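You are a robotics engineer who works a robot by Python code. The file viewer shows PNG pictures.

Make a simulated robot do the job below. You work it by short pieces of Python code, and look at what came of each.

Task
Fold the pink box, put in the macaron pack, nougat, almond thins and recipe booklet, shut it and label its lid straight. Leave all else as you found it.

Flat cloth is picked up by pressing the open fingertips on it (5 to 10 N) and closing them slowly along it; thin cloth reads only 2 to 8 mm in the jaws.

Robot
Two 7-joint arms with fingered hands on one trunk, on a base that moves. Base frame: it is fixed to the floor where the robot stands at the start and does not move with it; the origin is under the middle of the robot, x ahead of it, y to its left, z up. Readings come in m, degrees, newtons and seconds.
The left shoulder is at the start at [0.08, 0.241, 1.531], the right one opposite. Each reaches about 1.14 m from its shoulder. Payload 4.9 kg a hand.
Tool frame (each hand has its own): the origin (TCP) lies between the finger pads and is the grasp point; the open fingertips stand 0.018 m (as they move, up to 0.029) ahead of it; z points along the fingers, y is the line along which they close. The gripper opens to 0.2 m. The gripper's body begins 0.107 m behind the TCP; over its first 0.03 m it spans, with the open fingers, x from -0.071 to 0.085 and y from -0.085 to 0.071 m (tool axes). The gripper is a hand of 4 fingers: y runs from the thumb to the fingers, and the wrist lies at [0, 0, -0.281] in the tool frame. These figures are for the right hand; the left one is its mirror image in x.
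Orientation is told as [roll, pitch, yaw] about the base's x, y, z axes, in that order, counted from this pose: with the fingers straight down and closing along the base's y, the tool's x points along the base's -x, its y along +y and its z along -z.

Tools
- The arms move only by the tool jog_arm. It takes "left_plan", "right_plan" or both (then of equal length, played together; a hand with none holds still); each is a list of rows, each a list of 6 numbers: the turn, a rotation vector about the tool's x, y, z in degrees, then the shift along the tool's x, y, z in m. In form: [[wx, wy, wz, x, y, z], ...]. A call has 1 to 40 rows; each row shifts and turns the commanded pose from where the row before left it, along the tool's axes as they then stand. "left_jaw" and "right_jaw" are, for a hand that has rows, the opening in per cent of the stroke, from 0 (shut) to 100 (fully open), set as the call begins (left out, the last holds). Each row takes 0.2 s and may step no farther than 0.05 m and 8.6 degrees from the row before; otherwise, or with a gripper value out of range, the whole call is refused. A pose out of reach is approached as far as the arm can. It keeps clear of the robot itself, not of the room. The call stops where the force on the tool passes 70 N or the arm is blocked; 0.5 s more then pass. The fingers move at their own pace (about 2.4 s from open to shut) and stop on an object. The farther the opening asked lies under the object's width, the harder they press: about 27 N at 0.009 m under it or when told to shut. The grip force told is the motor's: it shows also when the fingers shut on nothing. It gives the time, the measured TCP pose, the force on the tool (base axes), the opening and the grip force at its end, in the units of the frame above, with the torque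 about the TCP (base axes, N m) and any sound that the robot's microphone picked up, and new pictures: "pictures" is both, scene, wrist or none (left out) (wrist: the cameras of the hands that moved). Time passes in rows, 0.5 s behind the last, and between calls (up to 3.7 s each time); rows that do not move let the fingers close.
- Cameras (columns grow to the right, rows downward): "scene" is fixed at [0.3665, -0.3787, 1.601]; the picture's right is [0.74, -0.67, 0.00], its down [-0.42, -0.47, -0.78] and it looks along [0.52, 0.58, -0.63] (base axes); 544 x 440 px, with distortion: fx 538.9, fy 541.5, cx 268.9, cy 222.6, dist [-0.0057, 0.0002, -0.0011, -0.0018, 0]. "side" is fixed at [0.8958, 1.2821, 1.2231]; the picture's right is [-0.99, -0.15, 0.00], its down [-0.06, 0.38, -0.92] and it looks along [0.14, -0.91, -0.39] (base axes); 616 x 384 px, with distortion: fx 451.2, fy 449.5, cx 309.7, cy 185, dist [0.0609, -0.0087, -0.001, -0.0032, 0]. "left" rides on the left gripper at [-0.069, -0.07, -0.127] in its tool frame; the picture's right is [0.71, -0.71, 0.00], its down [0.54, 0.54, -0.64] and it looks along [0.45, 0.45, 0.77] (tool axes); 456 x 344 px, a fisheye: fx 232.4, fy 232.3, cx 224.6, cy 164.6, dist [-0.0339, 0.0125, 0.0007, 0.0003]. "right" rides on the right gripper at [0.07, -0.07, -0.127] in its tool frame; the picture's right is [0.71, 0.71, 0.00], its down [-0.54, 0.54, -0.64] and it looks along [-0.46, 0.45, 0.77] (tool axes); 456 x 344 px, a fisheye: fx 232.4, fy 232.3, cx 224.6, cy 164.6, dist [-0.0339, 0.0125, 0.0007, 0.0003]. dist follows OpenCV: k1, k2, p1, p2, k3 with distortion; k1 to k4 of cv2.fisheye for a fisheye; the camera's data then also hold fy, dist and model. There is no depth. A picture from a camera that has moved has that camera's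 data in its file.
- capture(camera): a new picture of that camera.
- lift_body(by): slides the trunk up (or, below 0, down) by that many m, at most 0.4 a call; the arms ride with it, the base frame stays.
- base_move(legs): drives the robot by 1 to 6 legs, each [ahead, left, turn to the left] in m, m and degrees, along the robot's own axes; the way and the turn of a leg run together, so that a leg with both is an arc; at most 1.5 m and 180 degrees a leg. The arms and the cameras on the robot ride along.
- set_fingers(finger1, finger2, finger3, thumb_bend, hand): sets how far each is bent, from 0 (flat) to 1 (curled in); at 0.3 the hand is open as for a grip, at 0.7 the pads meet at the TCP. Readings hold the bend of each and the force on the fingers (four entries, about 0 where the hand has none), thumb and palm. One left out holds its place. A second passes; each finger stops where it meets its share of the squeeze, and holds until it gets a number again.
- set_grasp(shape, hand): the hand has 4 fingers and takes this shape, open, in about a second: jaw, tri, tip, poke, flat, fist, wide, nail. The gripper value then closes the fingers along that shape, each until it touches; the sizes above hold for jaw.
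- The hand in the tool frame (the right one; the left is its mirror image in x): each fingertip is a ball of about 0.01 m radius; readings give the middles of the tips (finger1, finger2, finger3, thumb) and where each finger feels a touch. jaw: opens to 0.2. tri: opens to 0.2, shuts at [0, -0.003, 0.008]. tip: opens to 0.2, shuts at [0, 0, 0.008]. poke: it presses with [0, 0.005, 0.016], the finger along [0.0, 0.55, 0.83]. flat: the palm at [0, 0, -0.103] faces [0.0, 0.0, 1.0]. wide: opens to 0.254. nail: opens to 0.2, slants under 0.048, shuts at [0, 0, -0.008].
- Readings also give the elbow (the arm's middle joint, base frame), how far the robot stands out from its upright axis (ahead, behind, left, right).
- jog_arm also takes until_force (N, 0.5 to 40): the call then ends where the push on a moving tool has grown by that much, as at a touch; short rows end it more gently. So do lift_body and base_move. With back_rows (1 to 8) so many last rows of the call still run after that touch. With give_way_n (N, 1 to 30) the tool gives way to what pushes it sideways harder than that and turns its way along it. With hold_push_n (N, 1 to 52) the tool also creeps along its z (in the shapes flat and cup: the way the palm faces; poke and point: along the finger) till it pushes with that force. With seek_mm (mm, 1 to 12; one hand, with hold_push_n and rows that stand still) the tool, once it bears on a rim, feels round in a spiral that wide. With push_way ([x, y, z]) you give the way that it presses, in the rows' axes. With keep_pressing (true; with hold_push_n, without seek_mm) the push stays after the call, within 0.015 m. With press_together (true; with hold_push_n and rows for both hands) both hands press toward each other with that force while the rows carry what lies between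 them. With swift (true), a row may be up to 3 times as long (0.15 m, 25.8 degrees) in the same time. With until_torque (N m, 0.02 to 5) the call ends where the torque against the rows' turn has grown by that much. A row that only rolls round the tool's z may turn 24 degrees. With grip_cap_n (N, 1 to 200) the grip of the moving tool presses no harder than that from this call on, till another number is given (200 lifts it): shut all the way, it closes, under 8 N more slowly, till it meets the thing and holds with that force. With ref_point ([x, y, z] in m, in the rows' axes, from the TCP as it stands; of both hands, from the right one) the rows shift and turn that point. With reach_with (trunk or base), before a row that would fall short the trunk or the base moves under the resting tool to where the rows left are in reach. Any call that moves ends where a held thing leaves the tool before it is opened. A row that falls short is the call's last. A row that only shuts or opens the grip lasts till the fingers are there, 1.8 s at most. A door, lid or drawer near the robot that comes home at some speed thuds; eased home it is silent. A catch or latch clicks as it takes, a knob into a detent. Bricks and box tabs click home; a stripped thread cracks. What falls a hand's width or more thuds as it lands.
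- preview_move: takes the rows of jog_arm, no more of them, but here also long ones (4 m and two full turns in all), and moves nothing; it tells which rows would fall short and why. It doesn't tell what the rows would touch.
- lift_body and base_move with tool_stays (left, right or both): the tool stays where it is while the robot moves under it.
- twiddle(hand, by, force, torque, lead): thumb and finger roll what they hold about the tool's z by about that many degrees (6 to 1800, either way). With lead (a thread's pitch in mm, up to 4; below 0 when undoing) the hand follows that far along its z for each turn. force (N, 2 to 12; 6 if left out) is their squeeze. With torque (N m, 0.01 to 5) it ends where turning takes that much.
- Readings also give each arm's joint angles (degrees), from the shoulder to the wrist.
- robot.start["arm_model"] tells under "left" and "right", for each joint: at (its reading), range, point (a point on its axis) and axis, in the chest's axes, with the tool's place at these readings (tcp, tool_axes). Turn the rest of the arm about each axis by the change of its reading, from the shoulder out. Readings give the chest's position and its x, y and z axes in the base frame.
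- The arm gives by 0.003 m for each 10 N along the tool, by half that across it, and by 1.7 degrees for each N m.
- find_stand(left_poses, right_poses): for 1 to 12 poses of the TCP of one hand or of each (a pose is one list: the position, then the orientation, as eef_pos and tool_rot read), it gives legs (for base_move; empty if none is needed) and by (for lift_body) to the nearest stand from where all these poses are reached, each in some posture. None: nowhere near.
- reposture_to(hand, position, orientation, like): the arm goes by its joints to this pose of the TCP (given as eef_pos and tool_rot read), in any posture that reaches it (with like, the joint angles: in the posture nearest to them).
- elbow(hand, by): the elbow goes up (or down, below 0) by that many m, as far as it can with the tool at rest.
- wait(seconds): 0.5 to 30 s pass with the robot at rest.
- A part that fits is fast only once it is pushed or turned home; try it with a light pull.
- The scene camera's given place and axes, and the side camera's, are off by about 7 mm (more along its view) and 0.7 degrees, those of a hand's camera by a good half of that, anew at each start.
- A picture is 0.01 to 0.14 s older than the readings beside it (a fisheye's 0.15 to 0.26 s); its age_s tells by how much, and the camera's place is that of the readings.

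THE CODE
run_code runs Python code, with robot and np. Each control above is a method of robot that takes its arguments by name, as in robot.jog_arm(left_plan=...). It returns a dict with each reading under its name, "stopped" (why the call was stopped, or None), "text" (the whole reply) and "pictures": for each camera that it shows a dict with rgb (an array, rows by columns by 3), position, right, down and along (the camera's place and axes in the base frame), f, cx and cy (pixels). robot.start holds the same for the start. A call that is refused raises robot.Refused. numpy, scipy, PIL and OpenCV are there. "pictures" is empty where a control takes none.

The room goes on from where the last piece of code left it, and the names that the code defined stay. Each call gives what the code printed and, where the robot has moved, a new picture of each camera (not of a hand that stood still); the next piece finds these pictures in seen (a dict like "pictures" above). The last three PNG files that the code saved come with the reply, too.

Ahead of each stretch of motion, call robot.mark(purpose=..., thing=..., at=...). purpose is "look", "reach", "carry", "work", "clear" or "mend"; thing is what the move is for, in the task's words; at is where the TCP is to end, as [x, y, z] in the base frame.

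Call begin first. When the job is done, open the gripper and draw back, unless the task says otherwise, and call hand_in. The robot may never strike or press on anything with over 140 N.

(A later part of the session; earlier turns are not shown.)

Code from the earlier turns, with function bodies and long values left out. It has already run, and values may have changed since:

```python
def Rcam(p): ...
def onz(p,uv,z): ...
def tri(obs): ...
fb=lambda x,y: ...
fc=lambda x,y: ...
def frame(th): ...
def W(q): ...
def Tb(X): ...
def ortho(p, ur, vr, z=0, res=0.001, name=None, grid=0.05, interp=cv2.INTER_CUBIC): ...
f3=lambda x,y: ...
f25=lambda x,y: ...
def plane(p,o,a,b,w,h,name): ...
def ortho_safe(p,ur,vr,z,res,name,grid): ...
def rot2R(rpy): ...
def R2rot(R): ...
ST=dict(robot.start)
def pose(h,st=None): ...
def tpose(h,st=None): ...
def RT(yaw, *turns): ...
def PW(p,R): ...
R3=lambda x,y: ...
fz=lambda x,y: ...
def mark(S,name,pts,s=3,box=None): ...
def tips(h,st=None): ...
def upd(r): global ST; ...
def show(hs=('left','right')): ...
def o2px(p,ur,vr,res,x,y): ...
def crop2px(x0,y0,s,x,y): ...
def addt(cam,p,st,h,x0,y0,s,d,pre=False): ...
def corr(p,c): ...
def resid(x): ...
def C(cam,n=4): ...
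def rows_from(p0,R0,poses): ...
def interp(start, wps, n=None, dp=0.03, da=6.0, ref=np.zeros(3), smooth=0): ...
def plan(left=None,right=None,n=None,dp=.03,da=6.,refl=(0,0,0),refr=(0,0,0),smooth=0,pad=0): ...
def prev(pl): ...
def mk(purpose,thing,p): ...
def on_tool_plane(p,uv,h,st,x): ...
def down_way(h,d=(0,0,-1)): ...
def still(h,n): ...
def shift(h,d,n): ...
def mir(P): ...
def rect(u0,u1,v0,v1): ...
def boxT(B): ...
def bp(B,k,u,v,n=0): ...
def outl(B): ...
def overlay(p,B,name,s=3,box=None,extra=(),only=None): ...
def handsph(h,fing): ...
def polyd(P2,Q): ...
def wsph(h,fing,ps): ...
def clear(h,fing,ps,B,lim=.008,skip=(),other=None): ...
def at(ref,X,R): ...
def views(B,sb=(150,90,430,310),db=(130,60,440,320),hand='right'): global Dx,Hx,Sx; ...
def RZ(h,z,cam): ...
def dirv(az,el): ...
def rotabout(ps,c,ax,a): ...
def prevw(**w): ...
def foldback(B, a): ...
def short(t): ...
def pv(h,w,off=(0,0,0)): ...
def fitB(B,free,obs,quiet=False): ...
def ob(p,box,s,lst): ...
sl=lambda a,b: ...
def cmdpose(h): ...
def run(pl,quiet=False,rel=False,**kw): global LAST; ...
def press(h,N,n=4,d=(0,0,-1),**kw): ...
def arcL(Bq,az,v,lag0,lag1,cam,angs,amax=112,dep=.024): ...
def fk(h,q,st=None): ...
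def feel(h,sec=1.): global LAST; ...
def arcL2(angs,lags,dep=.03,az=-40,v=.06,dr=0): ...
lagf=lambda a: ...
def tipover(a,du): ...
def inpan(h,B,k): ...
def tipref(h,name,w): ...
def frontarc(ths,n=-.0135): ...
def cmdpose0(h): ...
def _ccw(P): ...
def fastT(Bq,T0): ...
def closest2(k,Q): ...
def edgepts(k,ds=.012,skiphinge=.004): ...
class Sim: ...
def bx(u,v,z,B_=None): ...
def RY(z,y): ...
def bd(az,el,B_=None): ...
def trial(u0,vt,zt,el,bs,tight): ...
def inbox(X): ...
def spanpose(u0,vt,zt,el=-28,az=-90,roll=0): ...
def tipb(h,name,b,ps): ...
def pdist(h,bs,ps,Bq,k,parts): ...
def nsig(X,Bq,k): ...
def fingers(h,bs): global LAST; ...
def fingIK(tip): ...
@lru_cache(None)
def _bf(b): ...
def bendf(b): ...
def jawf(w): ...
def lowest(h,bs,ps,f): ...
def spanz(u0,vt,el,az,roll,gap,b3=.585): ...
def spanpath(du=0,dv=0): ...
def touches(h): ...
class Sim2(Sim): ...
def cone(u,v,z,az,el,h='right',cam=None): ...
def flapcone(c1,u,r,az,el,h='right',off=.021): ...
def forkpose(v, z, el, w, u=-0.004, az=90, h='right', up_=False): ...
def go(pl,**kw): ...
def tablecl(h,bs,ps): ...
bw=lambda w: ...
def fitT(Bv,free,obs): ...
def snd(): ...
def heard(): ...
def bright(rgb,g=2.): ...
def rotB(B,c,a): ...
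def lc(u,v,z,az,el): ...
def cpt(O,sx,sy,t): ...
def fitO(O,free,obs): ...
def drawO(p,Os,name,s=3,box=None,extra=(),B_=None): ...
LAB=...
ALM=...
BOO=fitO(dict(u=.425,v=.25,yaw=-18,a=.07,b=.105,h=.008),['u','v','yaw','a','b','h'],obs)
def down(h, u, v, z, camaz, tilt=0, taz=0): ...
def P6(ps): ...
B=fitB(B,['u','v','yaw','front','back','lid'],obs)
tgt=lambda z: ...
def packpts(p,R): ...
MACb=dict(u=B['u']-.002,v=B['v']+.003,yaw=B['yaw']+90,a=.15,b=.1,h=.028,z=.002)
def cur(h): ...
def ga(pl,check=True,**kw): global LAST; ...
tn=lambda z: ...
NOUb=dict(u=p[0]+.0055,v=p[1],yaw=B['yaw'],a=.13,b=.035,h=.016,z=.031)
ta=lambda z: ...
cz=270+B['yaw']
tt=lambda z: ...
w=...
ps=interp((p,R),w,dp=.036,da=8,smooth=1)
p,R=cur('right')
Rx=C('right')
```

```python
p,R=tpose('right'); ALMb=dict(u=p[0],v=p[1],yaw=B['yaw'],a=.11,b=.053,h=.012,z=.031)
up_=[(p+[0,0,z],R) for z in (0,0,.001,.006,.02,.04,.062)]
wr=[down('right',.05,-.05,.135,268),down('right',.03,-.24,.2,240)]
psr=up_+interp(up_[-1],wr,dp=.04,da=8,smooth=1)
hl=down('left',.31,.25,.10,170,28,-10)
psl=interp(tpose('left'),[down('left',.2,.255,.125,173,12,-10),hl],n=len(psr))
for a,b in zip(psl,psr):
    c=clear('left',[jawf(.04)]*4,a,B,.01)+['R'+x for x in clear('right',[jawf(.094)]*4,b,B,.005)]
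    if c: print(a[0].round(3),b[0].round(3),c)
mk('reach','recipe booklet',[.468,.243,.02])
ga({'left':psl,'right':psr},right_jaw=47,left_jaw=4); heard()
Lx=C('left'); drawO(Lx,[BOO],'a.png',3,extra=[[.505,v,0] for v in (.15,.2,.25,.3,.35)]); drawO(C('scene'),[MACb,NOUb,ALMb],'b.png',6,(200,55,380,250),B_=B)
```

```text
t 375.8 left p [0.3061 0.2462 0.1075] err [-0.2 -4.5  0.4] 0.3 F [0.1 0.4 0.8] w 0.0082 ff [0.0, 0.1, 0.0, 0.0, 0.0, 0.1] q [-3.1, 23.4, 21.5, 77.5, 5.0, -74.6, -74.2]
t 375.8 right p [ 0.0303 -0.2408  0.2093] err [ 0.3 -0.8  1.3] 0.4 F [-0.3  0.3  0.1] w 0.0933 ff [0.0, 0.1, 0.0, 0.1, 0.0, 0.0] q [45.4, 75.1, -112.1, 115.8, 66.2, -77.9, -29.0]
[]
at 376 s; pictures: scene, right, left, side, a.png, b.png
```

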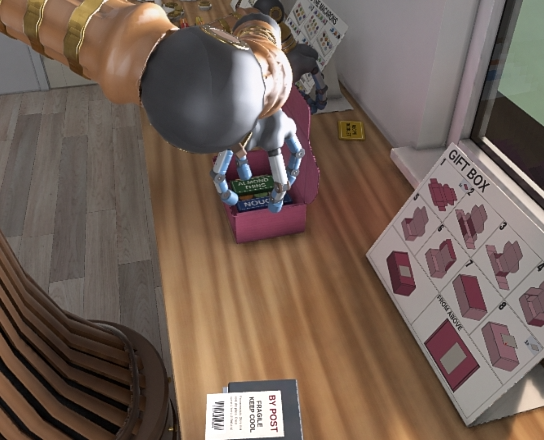

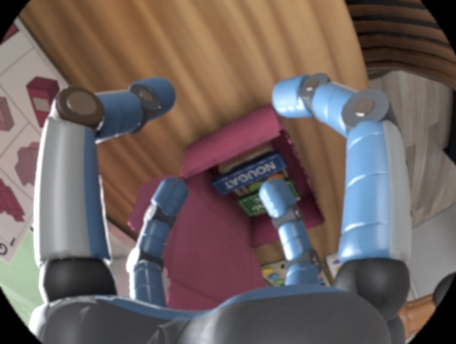

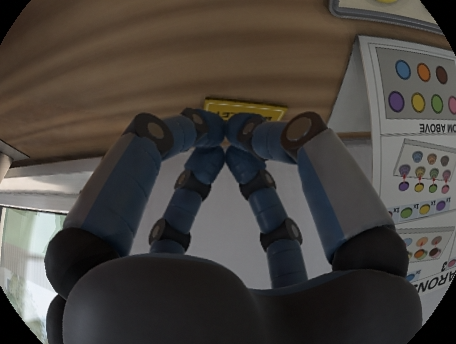

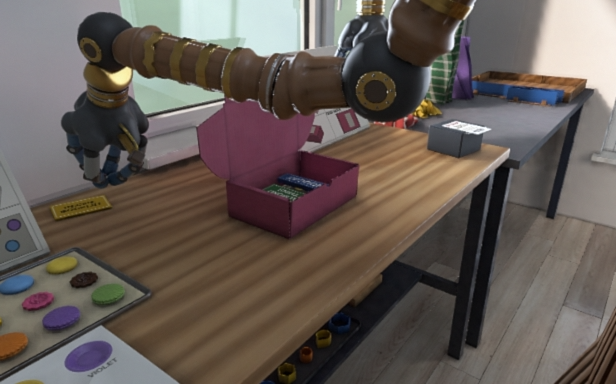

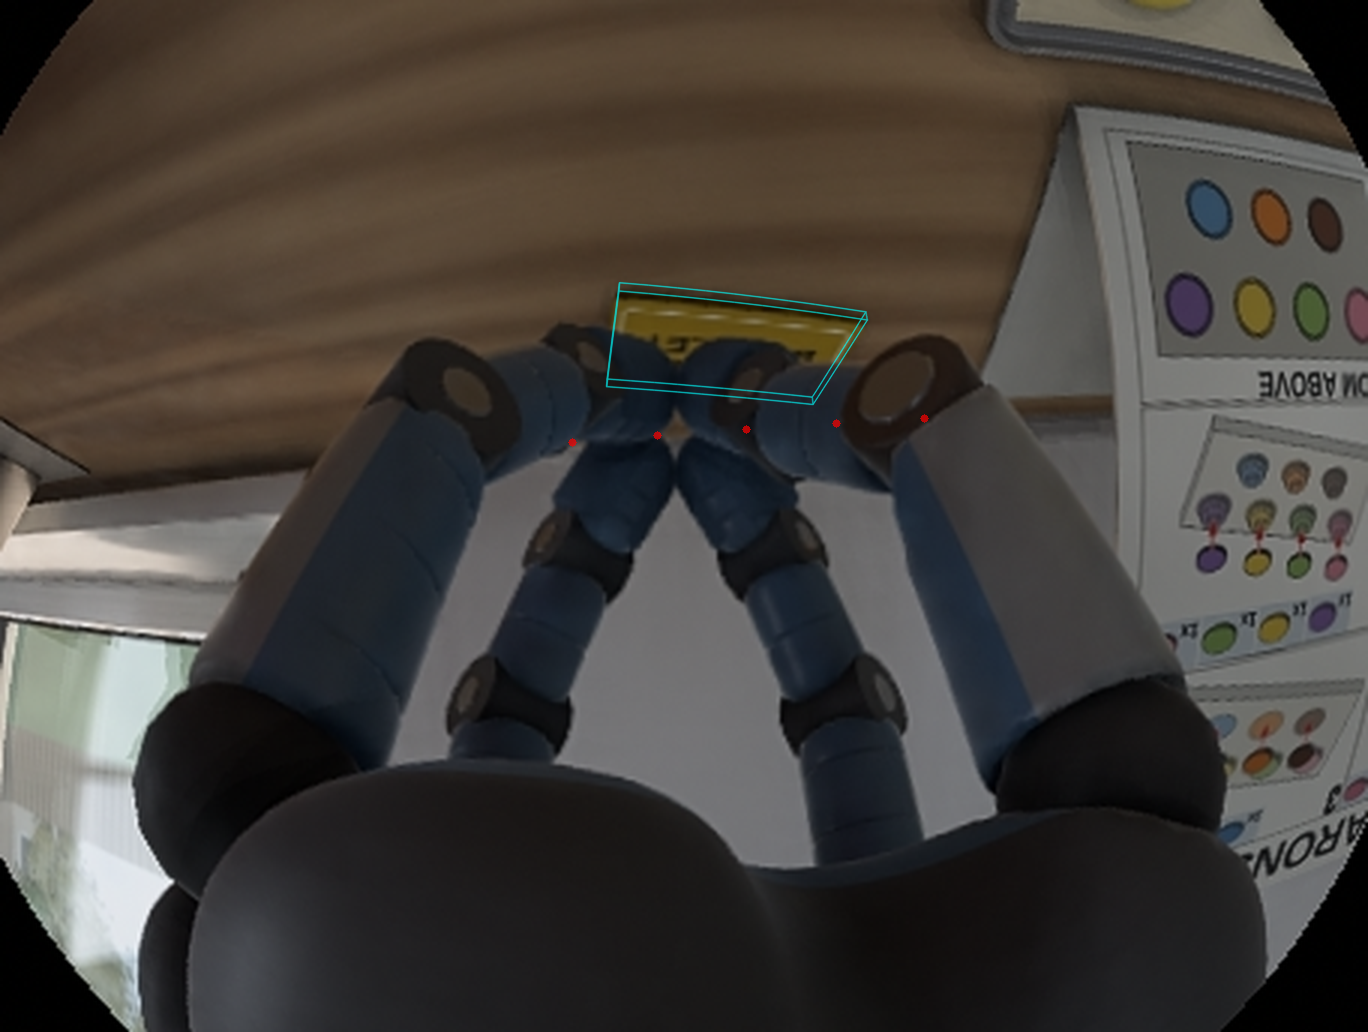

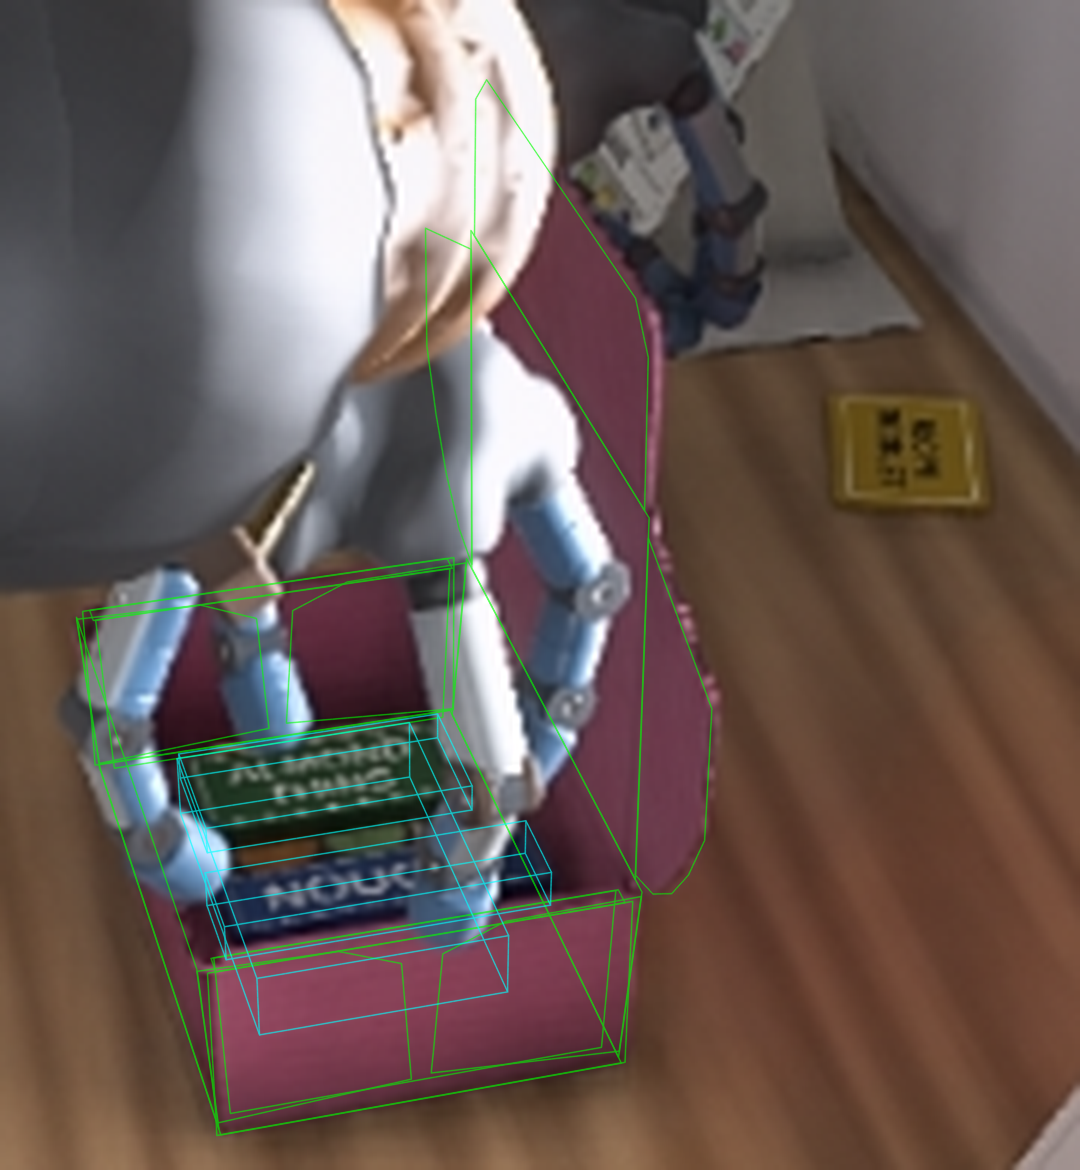

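```python
Lx=C('left'); drawO(Lx,[BOO],'a.png',8,(150,70,380,170),extra=[[.505,v,0] for v in (0,.05,.1,.15,.2,.25,.3,.35,.4,.45)])
for tl in (30,38,46):
    hk=down('left',.478,.243,.017,170,tl,-10); print(tl,pv('left',[down('left',.46,.243,.05,170,tl,-10),hk]),robot.find_stand(left_poses=[PW(*hk)])['text'].replace('\n',' '))
print(tpose('left'),Tb(np.array(ST['left_elbow'])),Tb(np.array(ST['chest position'])))
drawO(C('side'),[BOO],'b.png',8,(20,160,180,240),extra=[[.505,v,0] for v in (0,.05,.1,.15,.2,.25,.3,.35)])
```

```text
30 (2, 'left hand would fall short: row 2 (row 2: the arm is stretched; short by 0.045 m and 0.0 degrees; the last pose is in reach with the trunk moved by -0.1 m; with reach_with the robot looks for a place from which the rows are in reach)') legs: [[0.15, 0.0, 0.0]] by: -0.2
38 (2, 'left hand would fall short: row 2 (row 2: the arm is stretched; short by 0.031 m and 1.0 degrees; the last pose is in reach with the trunk moved by -0.2 m; with reach_with the robot looks for a place from which the rows are in reach)') legs: [[0.15, 0.0, 0.0]] by: -0.2
46 (2, 'left hand would fall short: row 2 (row 2: the arm is stretched; short by 0.022 m and 2.0 degrees; the last pose is in reach with the trunk moved by -0.05 m; with reach_with the robot looks for a place from which the rows are in reach)') legs: [[0.075, 0.0, 0.0]] by: -0.3
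(array([0.3061, 0.2462, 0.1075]), array([[ 0.7407,  0.4897,  0.46  ],
       [ 0.5849, -0.8068, -0.083 ],
       [ 0.3305,  0.3305, -0.884 ]])) [-0.2233  0.1479  0.3333] [-0.5103 -0.0984  0.7265]
at 376 s; pictures: scene, side, a.png, b.png
```

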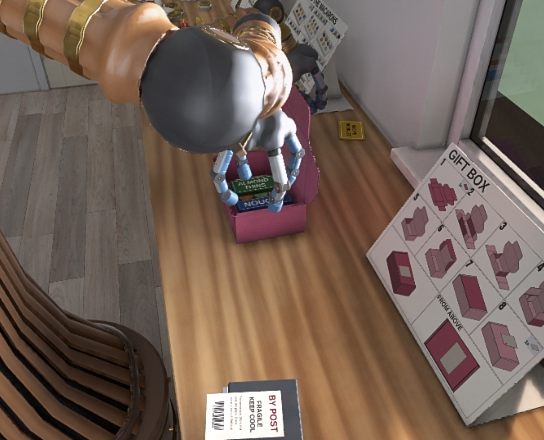

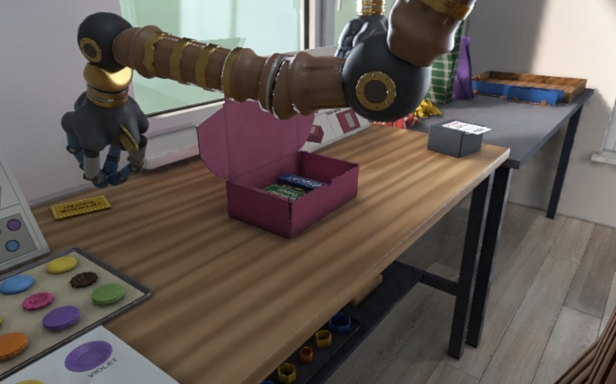

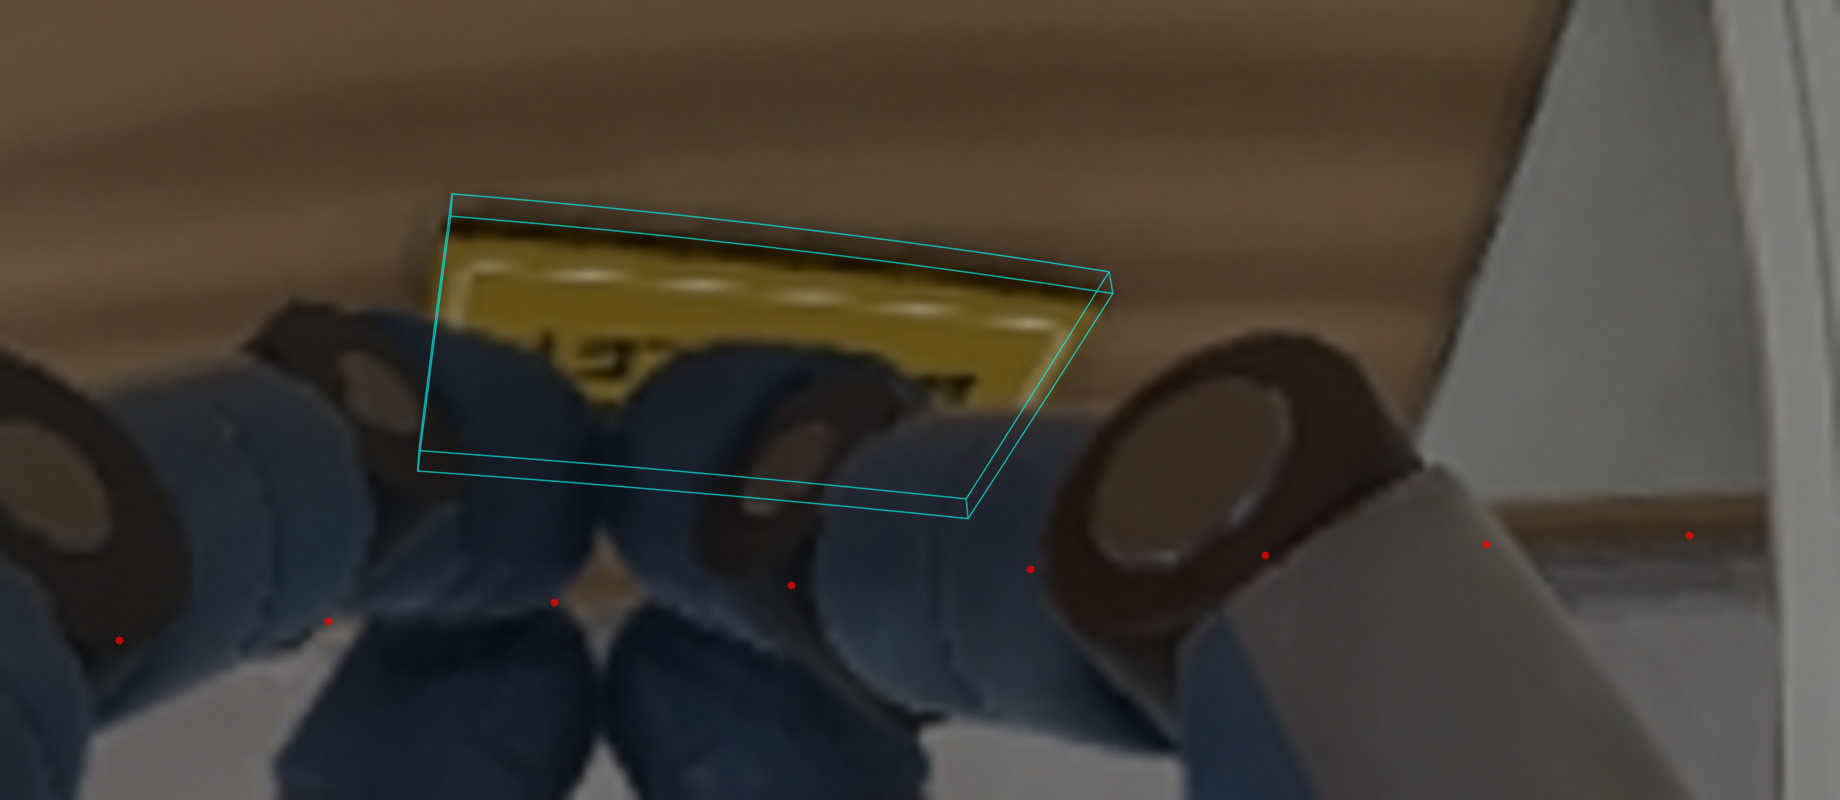

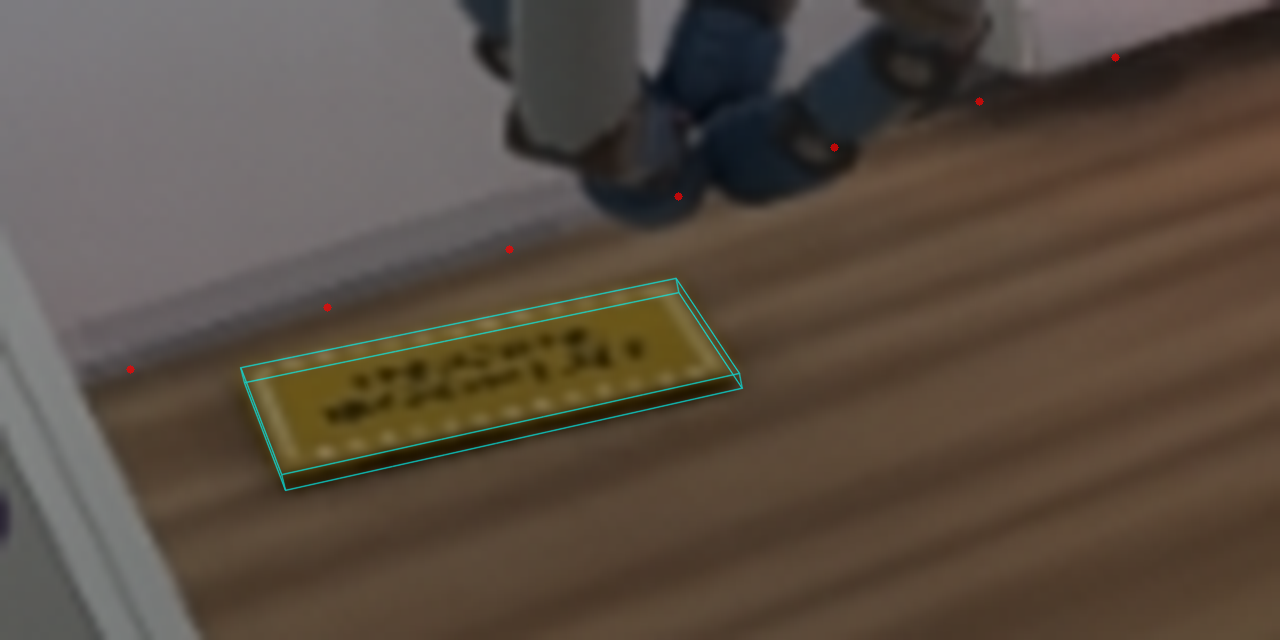

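```python
mk('reach','recipe booklet',[.478,.243,.025])
LAST=upd(robot.base_move(legs=[[0,0,-18]],tool_stays='left')); CMD={'left':None,'right':None}
print(LAST['stopped'],ST['robot x, y, heading'],tpose('left')[0],tpose('right')[0],ST['left_joint angles'],Tb(np.array(ST['left_elbow'])))
hk=down('left',.478,.243,.017,170,36,-10); print(pv('left',[down('left',.46,.243,.05,170,36,-10),hk]))
X,r,N=wsph('left',[jawf(.008)]*4,hk); print(X[[17,35,53,71]].round(4),X[[11,29,47,65]].round(4))
Lx=C('left'); drawO(Lx,[BOO],'a.png',8,(150,70,380,170))
```

```text
None [0.5007, 0.6339, -46.6] [0.3064 0.2485 0.1082] [-0.0399 -0.4036  0.2095] [10.7, 16.2, 30.7, 88.7, 7.4, -79.3, -79.1] [-0.2072  0.1053  0.3072]
(2, 'every row is in reach')
[[0.4681 0.2344 0.011 ]
 [0.4844 0.2315 0.023 ]
 [0.4879 0.2516 0.023 ]
 [0.4716 0.2545 0.011 ]] [[0.4458 0.2263 0.0191]
 [0.4809 0.2201 0.045 ]
 [0.4886 0.2635 0.045 ]
 [0.4535 0.2697 0.0191]]
at 379 s; pictures: scene, right, side, a.png
```

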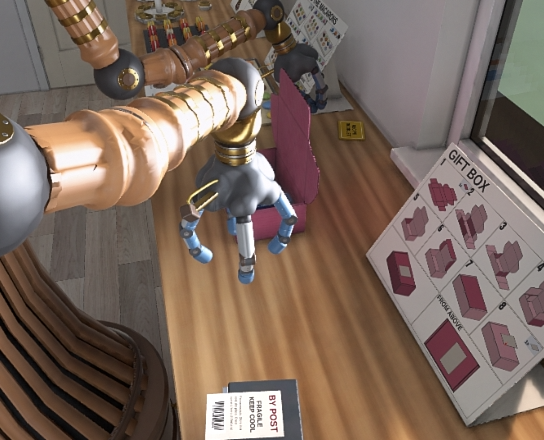

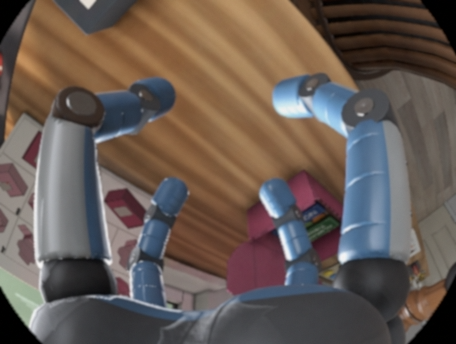

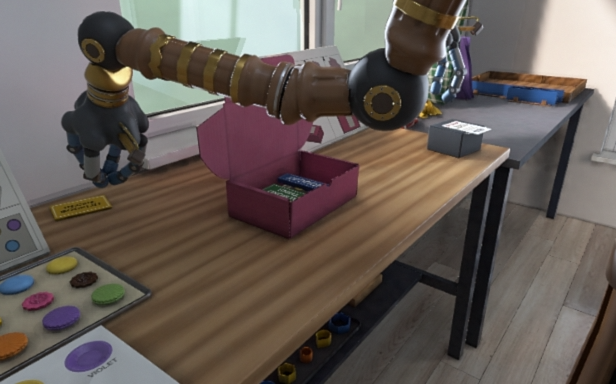

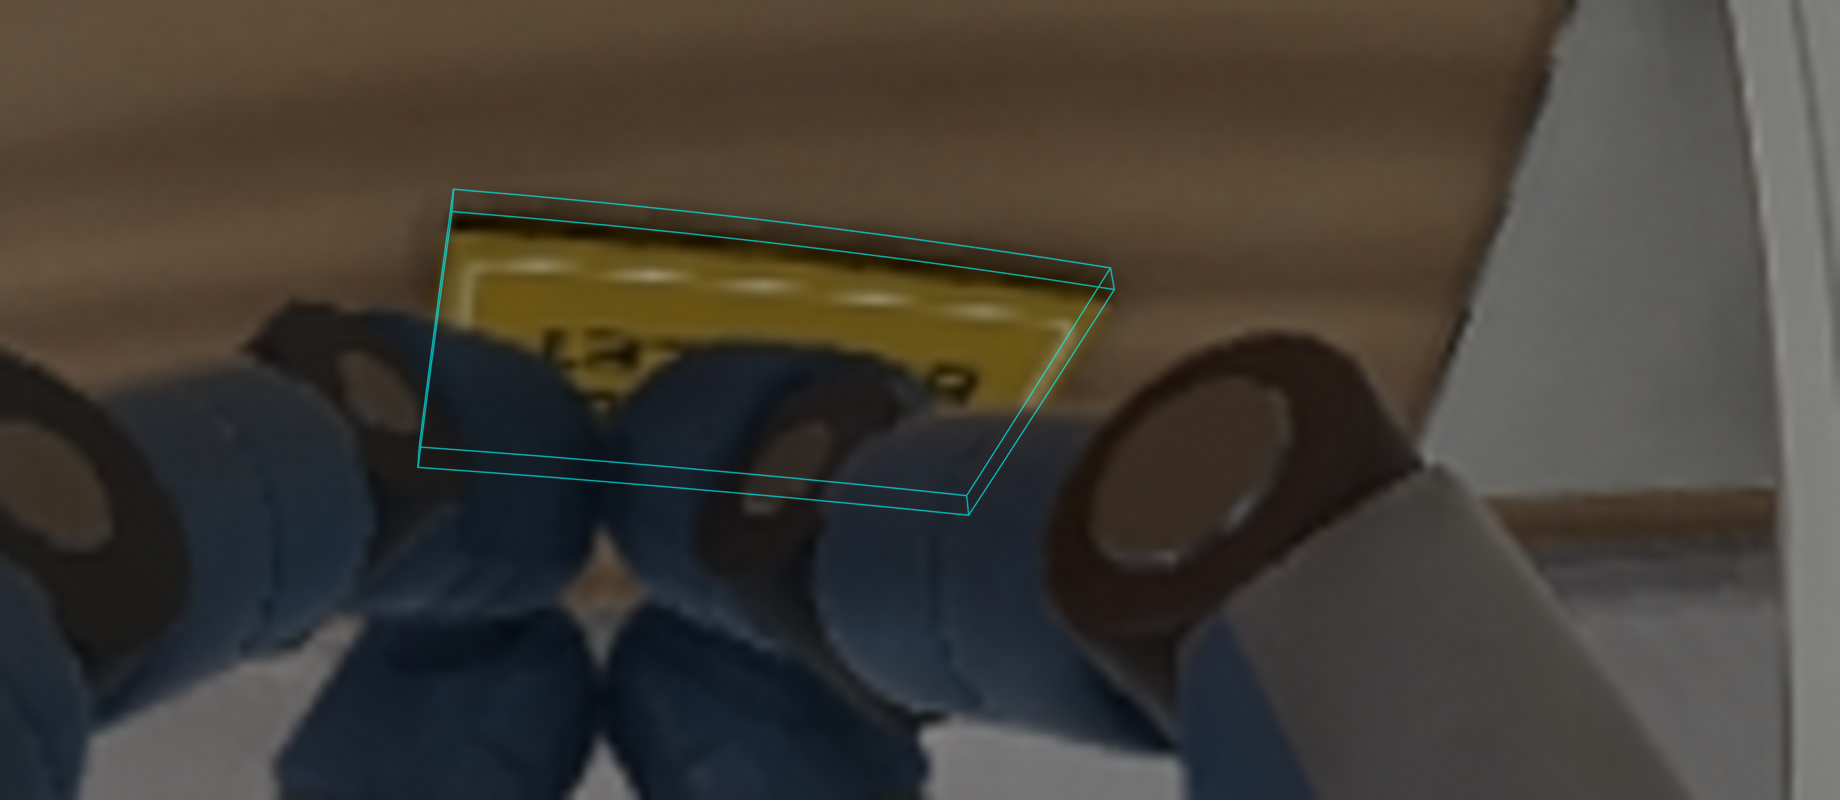

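```python
for tl in (18,22,26,30):
    hk=down('left',.4855,.243,.0165,170,tl,-10); s=pv('left',[down('left',.47,.243,.05,170,tl,-10),hk]); print(tl,s)
    if 'every row' in s[1]: break
tl+=2; hp=lambda u,v,z:down('left',u,v,z,170,tl,-10)
hk=hp(.4855,.243,.016); X,r,N=wsph('left',[jawf(.008)]*4,hk); print(X[[17,35,53,71]].round(4),(X[:,0]+r).max())
mk('reach','recipe booklet',hk[0])
ps=interp(cur('left'),[hp(.42,.244,.075),hp(.478,.243,.045),hp(.4855,.243,.03)],dp=.03,smooth=1)
ga({'left':ps+[ps[-1]]})
Lx=C('left'); drawO(Lx,[BOO],'a.png',3); drawO(C('side'),[BOO],'b.png',8,(20,140,180,240))
print(Tb(tips('left')).round(4))
```

```text
18 (3, 'left hand would fall short: row 3 (row 3: the arm is stretched; short by 0.027 m and 1.0 degrees; the last pose is in reach with the trunk moved by -0.1 m; with reach_with the robot looks for a place from which the rows are in reach)')
22 (3, 'left hand would fall short: row 3 (row 3: the arm is stretched; short by 0.016 m and 0.0 degrees; the last pose is in reach with the trunk moved by -0.05 m; with reach_with the robot looks for a place from which the rows are in reach)')
26 (3, 'left hand would fall short: row 3 (row 3: the arm is stretched; short by 0.005 m and 0.0 degrees; the last pose is in reach with the trunk moved by -0.15 m; with reach_with the robot looks for a place from which the rows are in reach)')
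30 (3, 'every row is in reach')
[[0.4752 0.2344 0.0106]
 [0.4923 0.2314 0.0214]
 [0.4958 0.2516 0.0214]
 [0.4787 0.2546 0.0106]] 0.5095010598560845
t 381.6 left p [0.4798 0.2427 0.0369] err [-1.5 -1.1  0.1] 0.2 F [-0.9 -0.  -0.6] w 0.0082 ff [0.0, 0.0, 0.0, 0.0, 0.1, 0.0] q [21.7, 42.0, 27.4, 36.1, 2.2, -48.8, -85.3]
[[0.4731 0.234  0.0251]
 [0.4914 0.2311 0.0354]
 [0.4934 0.25   0.0359]
 [0.4776 0.2521 0.0248]]
at 382 s; pictures: scene, left, side, a.png, b.png
```

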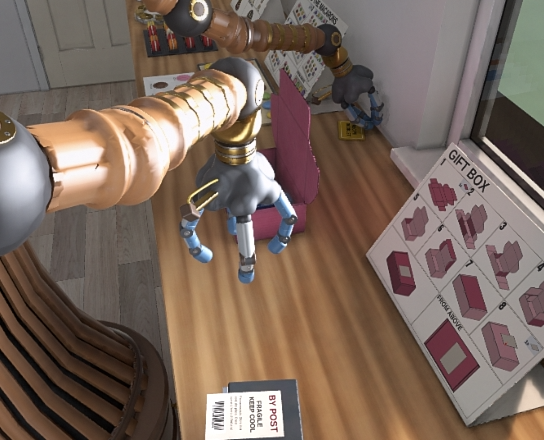

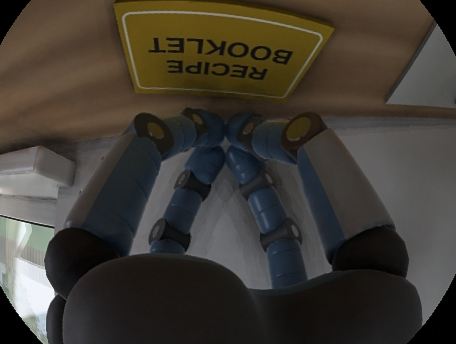

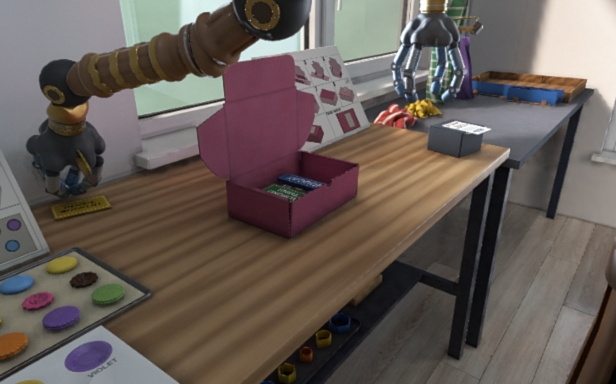

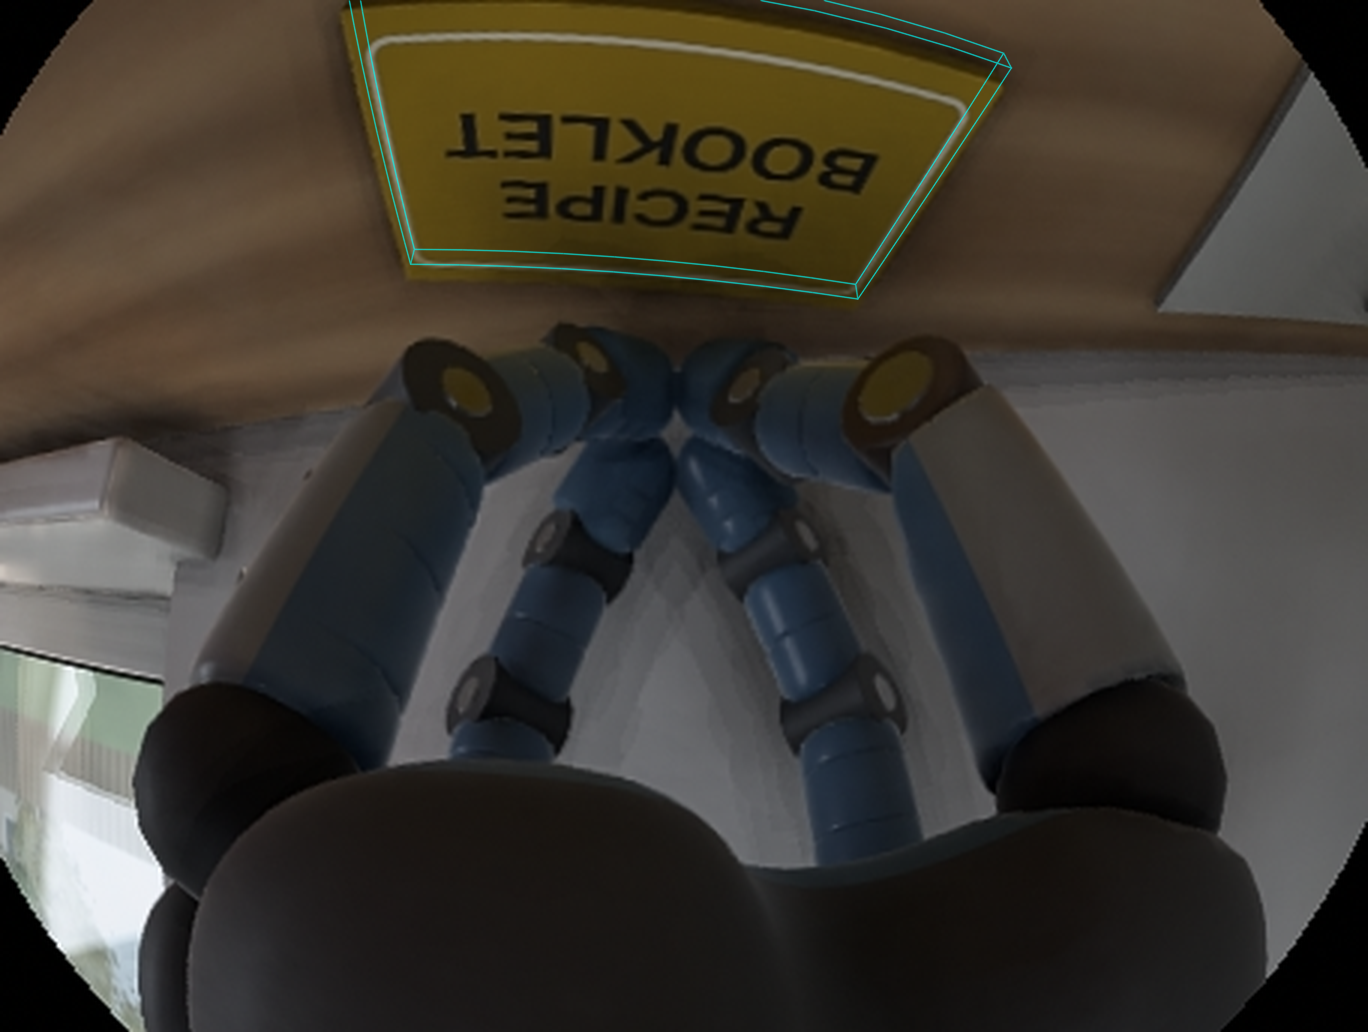

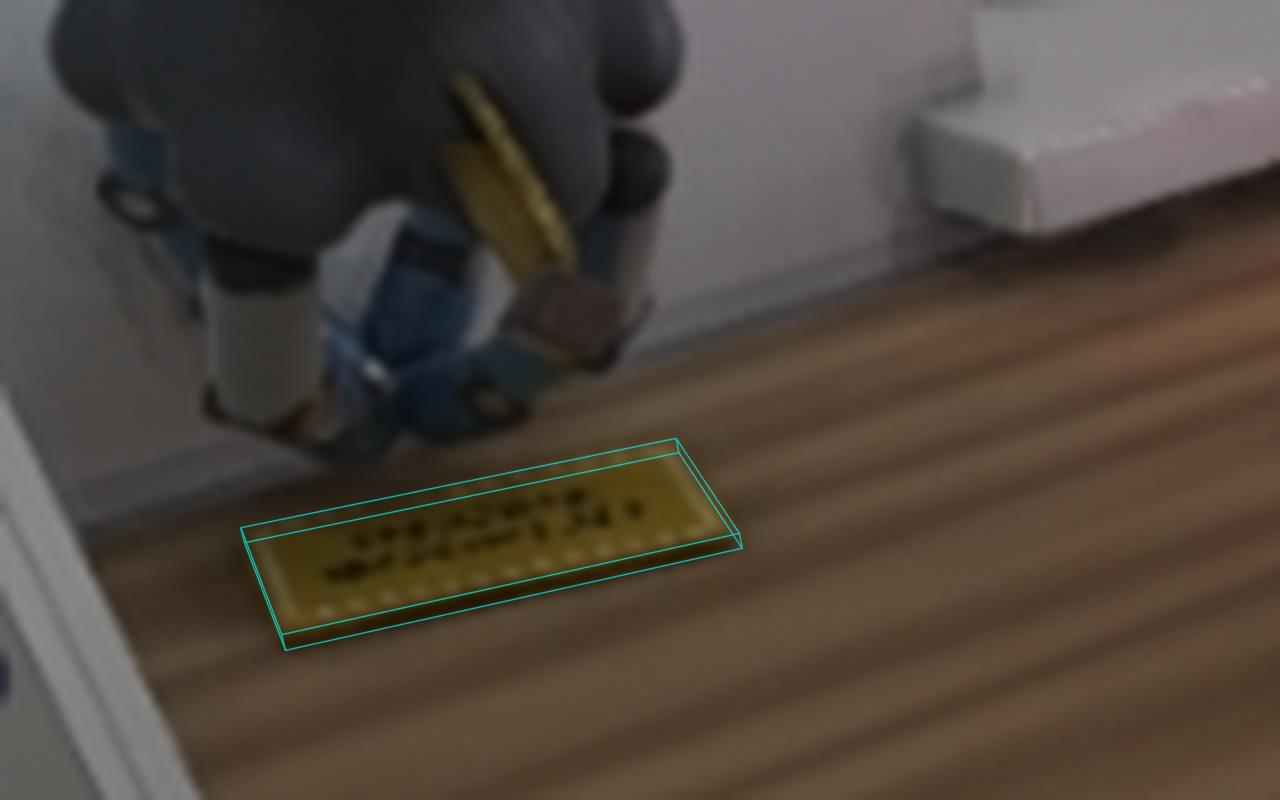

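```python
import inspect
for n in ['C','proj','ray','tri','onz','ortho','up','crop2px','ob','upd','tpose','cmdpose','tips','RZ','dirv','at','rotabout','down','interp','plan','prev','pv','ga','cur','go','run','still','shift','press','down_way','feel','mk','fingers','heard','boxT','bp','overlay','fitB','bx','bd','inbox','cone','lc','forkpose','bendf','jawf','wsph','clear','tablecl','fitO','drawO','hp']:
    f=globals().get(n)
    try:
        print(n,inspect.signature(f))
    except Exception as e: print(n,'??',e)
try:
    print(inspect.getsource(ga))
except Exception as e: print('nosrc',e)
print(B,BOO,LAB)
print(tpose('left'),tpose('right'))
from PIL import Image
for c in ['scene','side','left']:
    p=C(c); Image.fromarray(p['rgb']).resize((p['rgb'].shape[1]*2,p['rgb'].shape[0]*2),Image.LANCZOS).save(f'{c}_n.png')
```

```text
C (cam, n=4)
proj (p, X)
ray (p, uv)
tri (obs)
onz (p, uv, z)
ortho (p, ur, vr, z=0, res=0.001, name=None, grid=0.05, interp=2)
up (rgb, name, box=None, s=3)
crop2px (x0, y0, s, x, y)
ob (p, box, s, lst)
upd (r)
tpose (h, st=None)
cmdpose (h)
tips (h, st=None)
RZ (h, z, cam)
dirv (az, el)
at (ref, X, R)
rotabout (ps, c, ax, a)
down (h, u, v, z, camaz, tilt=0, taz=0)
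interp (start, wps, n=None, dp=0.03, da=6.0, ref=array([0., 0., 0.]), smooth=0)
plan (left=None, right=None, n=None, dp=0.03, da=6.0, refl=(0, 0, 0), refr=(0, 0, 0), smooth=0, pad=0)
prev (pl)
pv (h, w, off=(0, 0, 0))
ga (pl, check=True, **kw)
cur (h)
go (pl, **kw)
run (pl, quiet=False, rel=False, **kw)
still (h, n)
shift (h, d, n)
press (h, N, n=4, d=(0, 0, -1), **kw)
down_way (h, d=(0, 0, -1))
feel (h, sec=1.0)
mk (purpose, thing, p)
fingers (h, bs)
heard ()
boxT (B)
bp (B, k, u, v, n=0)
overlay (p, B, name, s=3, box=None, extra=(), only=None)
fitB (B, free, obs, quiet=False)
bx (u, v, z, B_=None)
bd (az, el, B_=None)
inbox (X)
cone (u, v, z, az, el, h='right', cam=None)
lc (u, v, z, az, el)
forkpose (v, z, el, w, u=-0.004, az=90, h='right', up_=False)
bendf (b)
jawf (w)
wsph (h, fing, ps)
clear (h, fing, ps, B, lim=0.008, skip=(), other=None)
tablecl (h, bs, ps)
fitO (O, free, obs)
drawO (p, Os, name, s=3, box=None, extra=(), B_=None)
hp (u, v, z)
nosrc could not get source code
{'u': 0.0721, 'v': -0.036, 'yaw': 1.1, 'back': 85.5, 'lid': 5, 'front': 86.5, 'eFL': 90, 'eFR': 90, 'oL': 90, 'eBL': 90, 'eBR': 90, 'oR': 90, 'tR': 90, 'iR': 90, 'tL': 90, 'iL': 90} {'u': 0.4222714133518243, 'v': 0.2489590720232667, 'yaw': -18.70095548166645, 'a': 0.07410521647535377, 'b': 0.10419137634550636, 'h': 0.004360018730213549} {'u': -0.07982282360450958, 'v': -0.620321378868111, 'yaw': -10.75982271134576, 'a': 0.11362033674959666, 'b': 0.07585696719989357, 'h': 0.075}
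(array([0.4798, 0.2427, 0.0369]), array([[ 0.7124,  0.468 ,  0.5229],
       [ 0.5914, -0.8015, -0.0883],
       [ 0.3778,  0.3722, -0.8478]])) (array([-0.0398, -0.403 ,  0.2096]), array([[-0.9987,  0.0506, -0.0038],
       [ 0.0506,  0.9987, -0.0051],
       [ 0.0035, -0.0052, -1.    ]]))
at 382 s; pictures: scene_n.png, side_n.png, left_n.png
```

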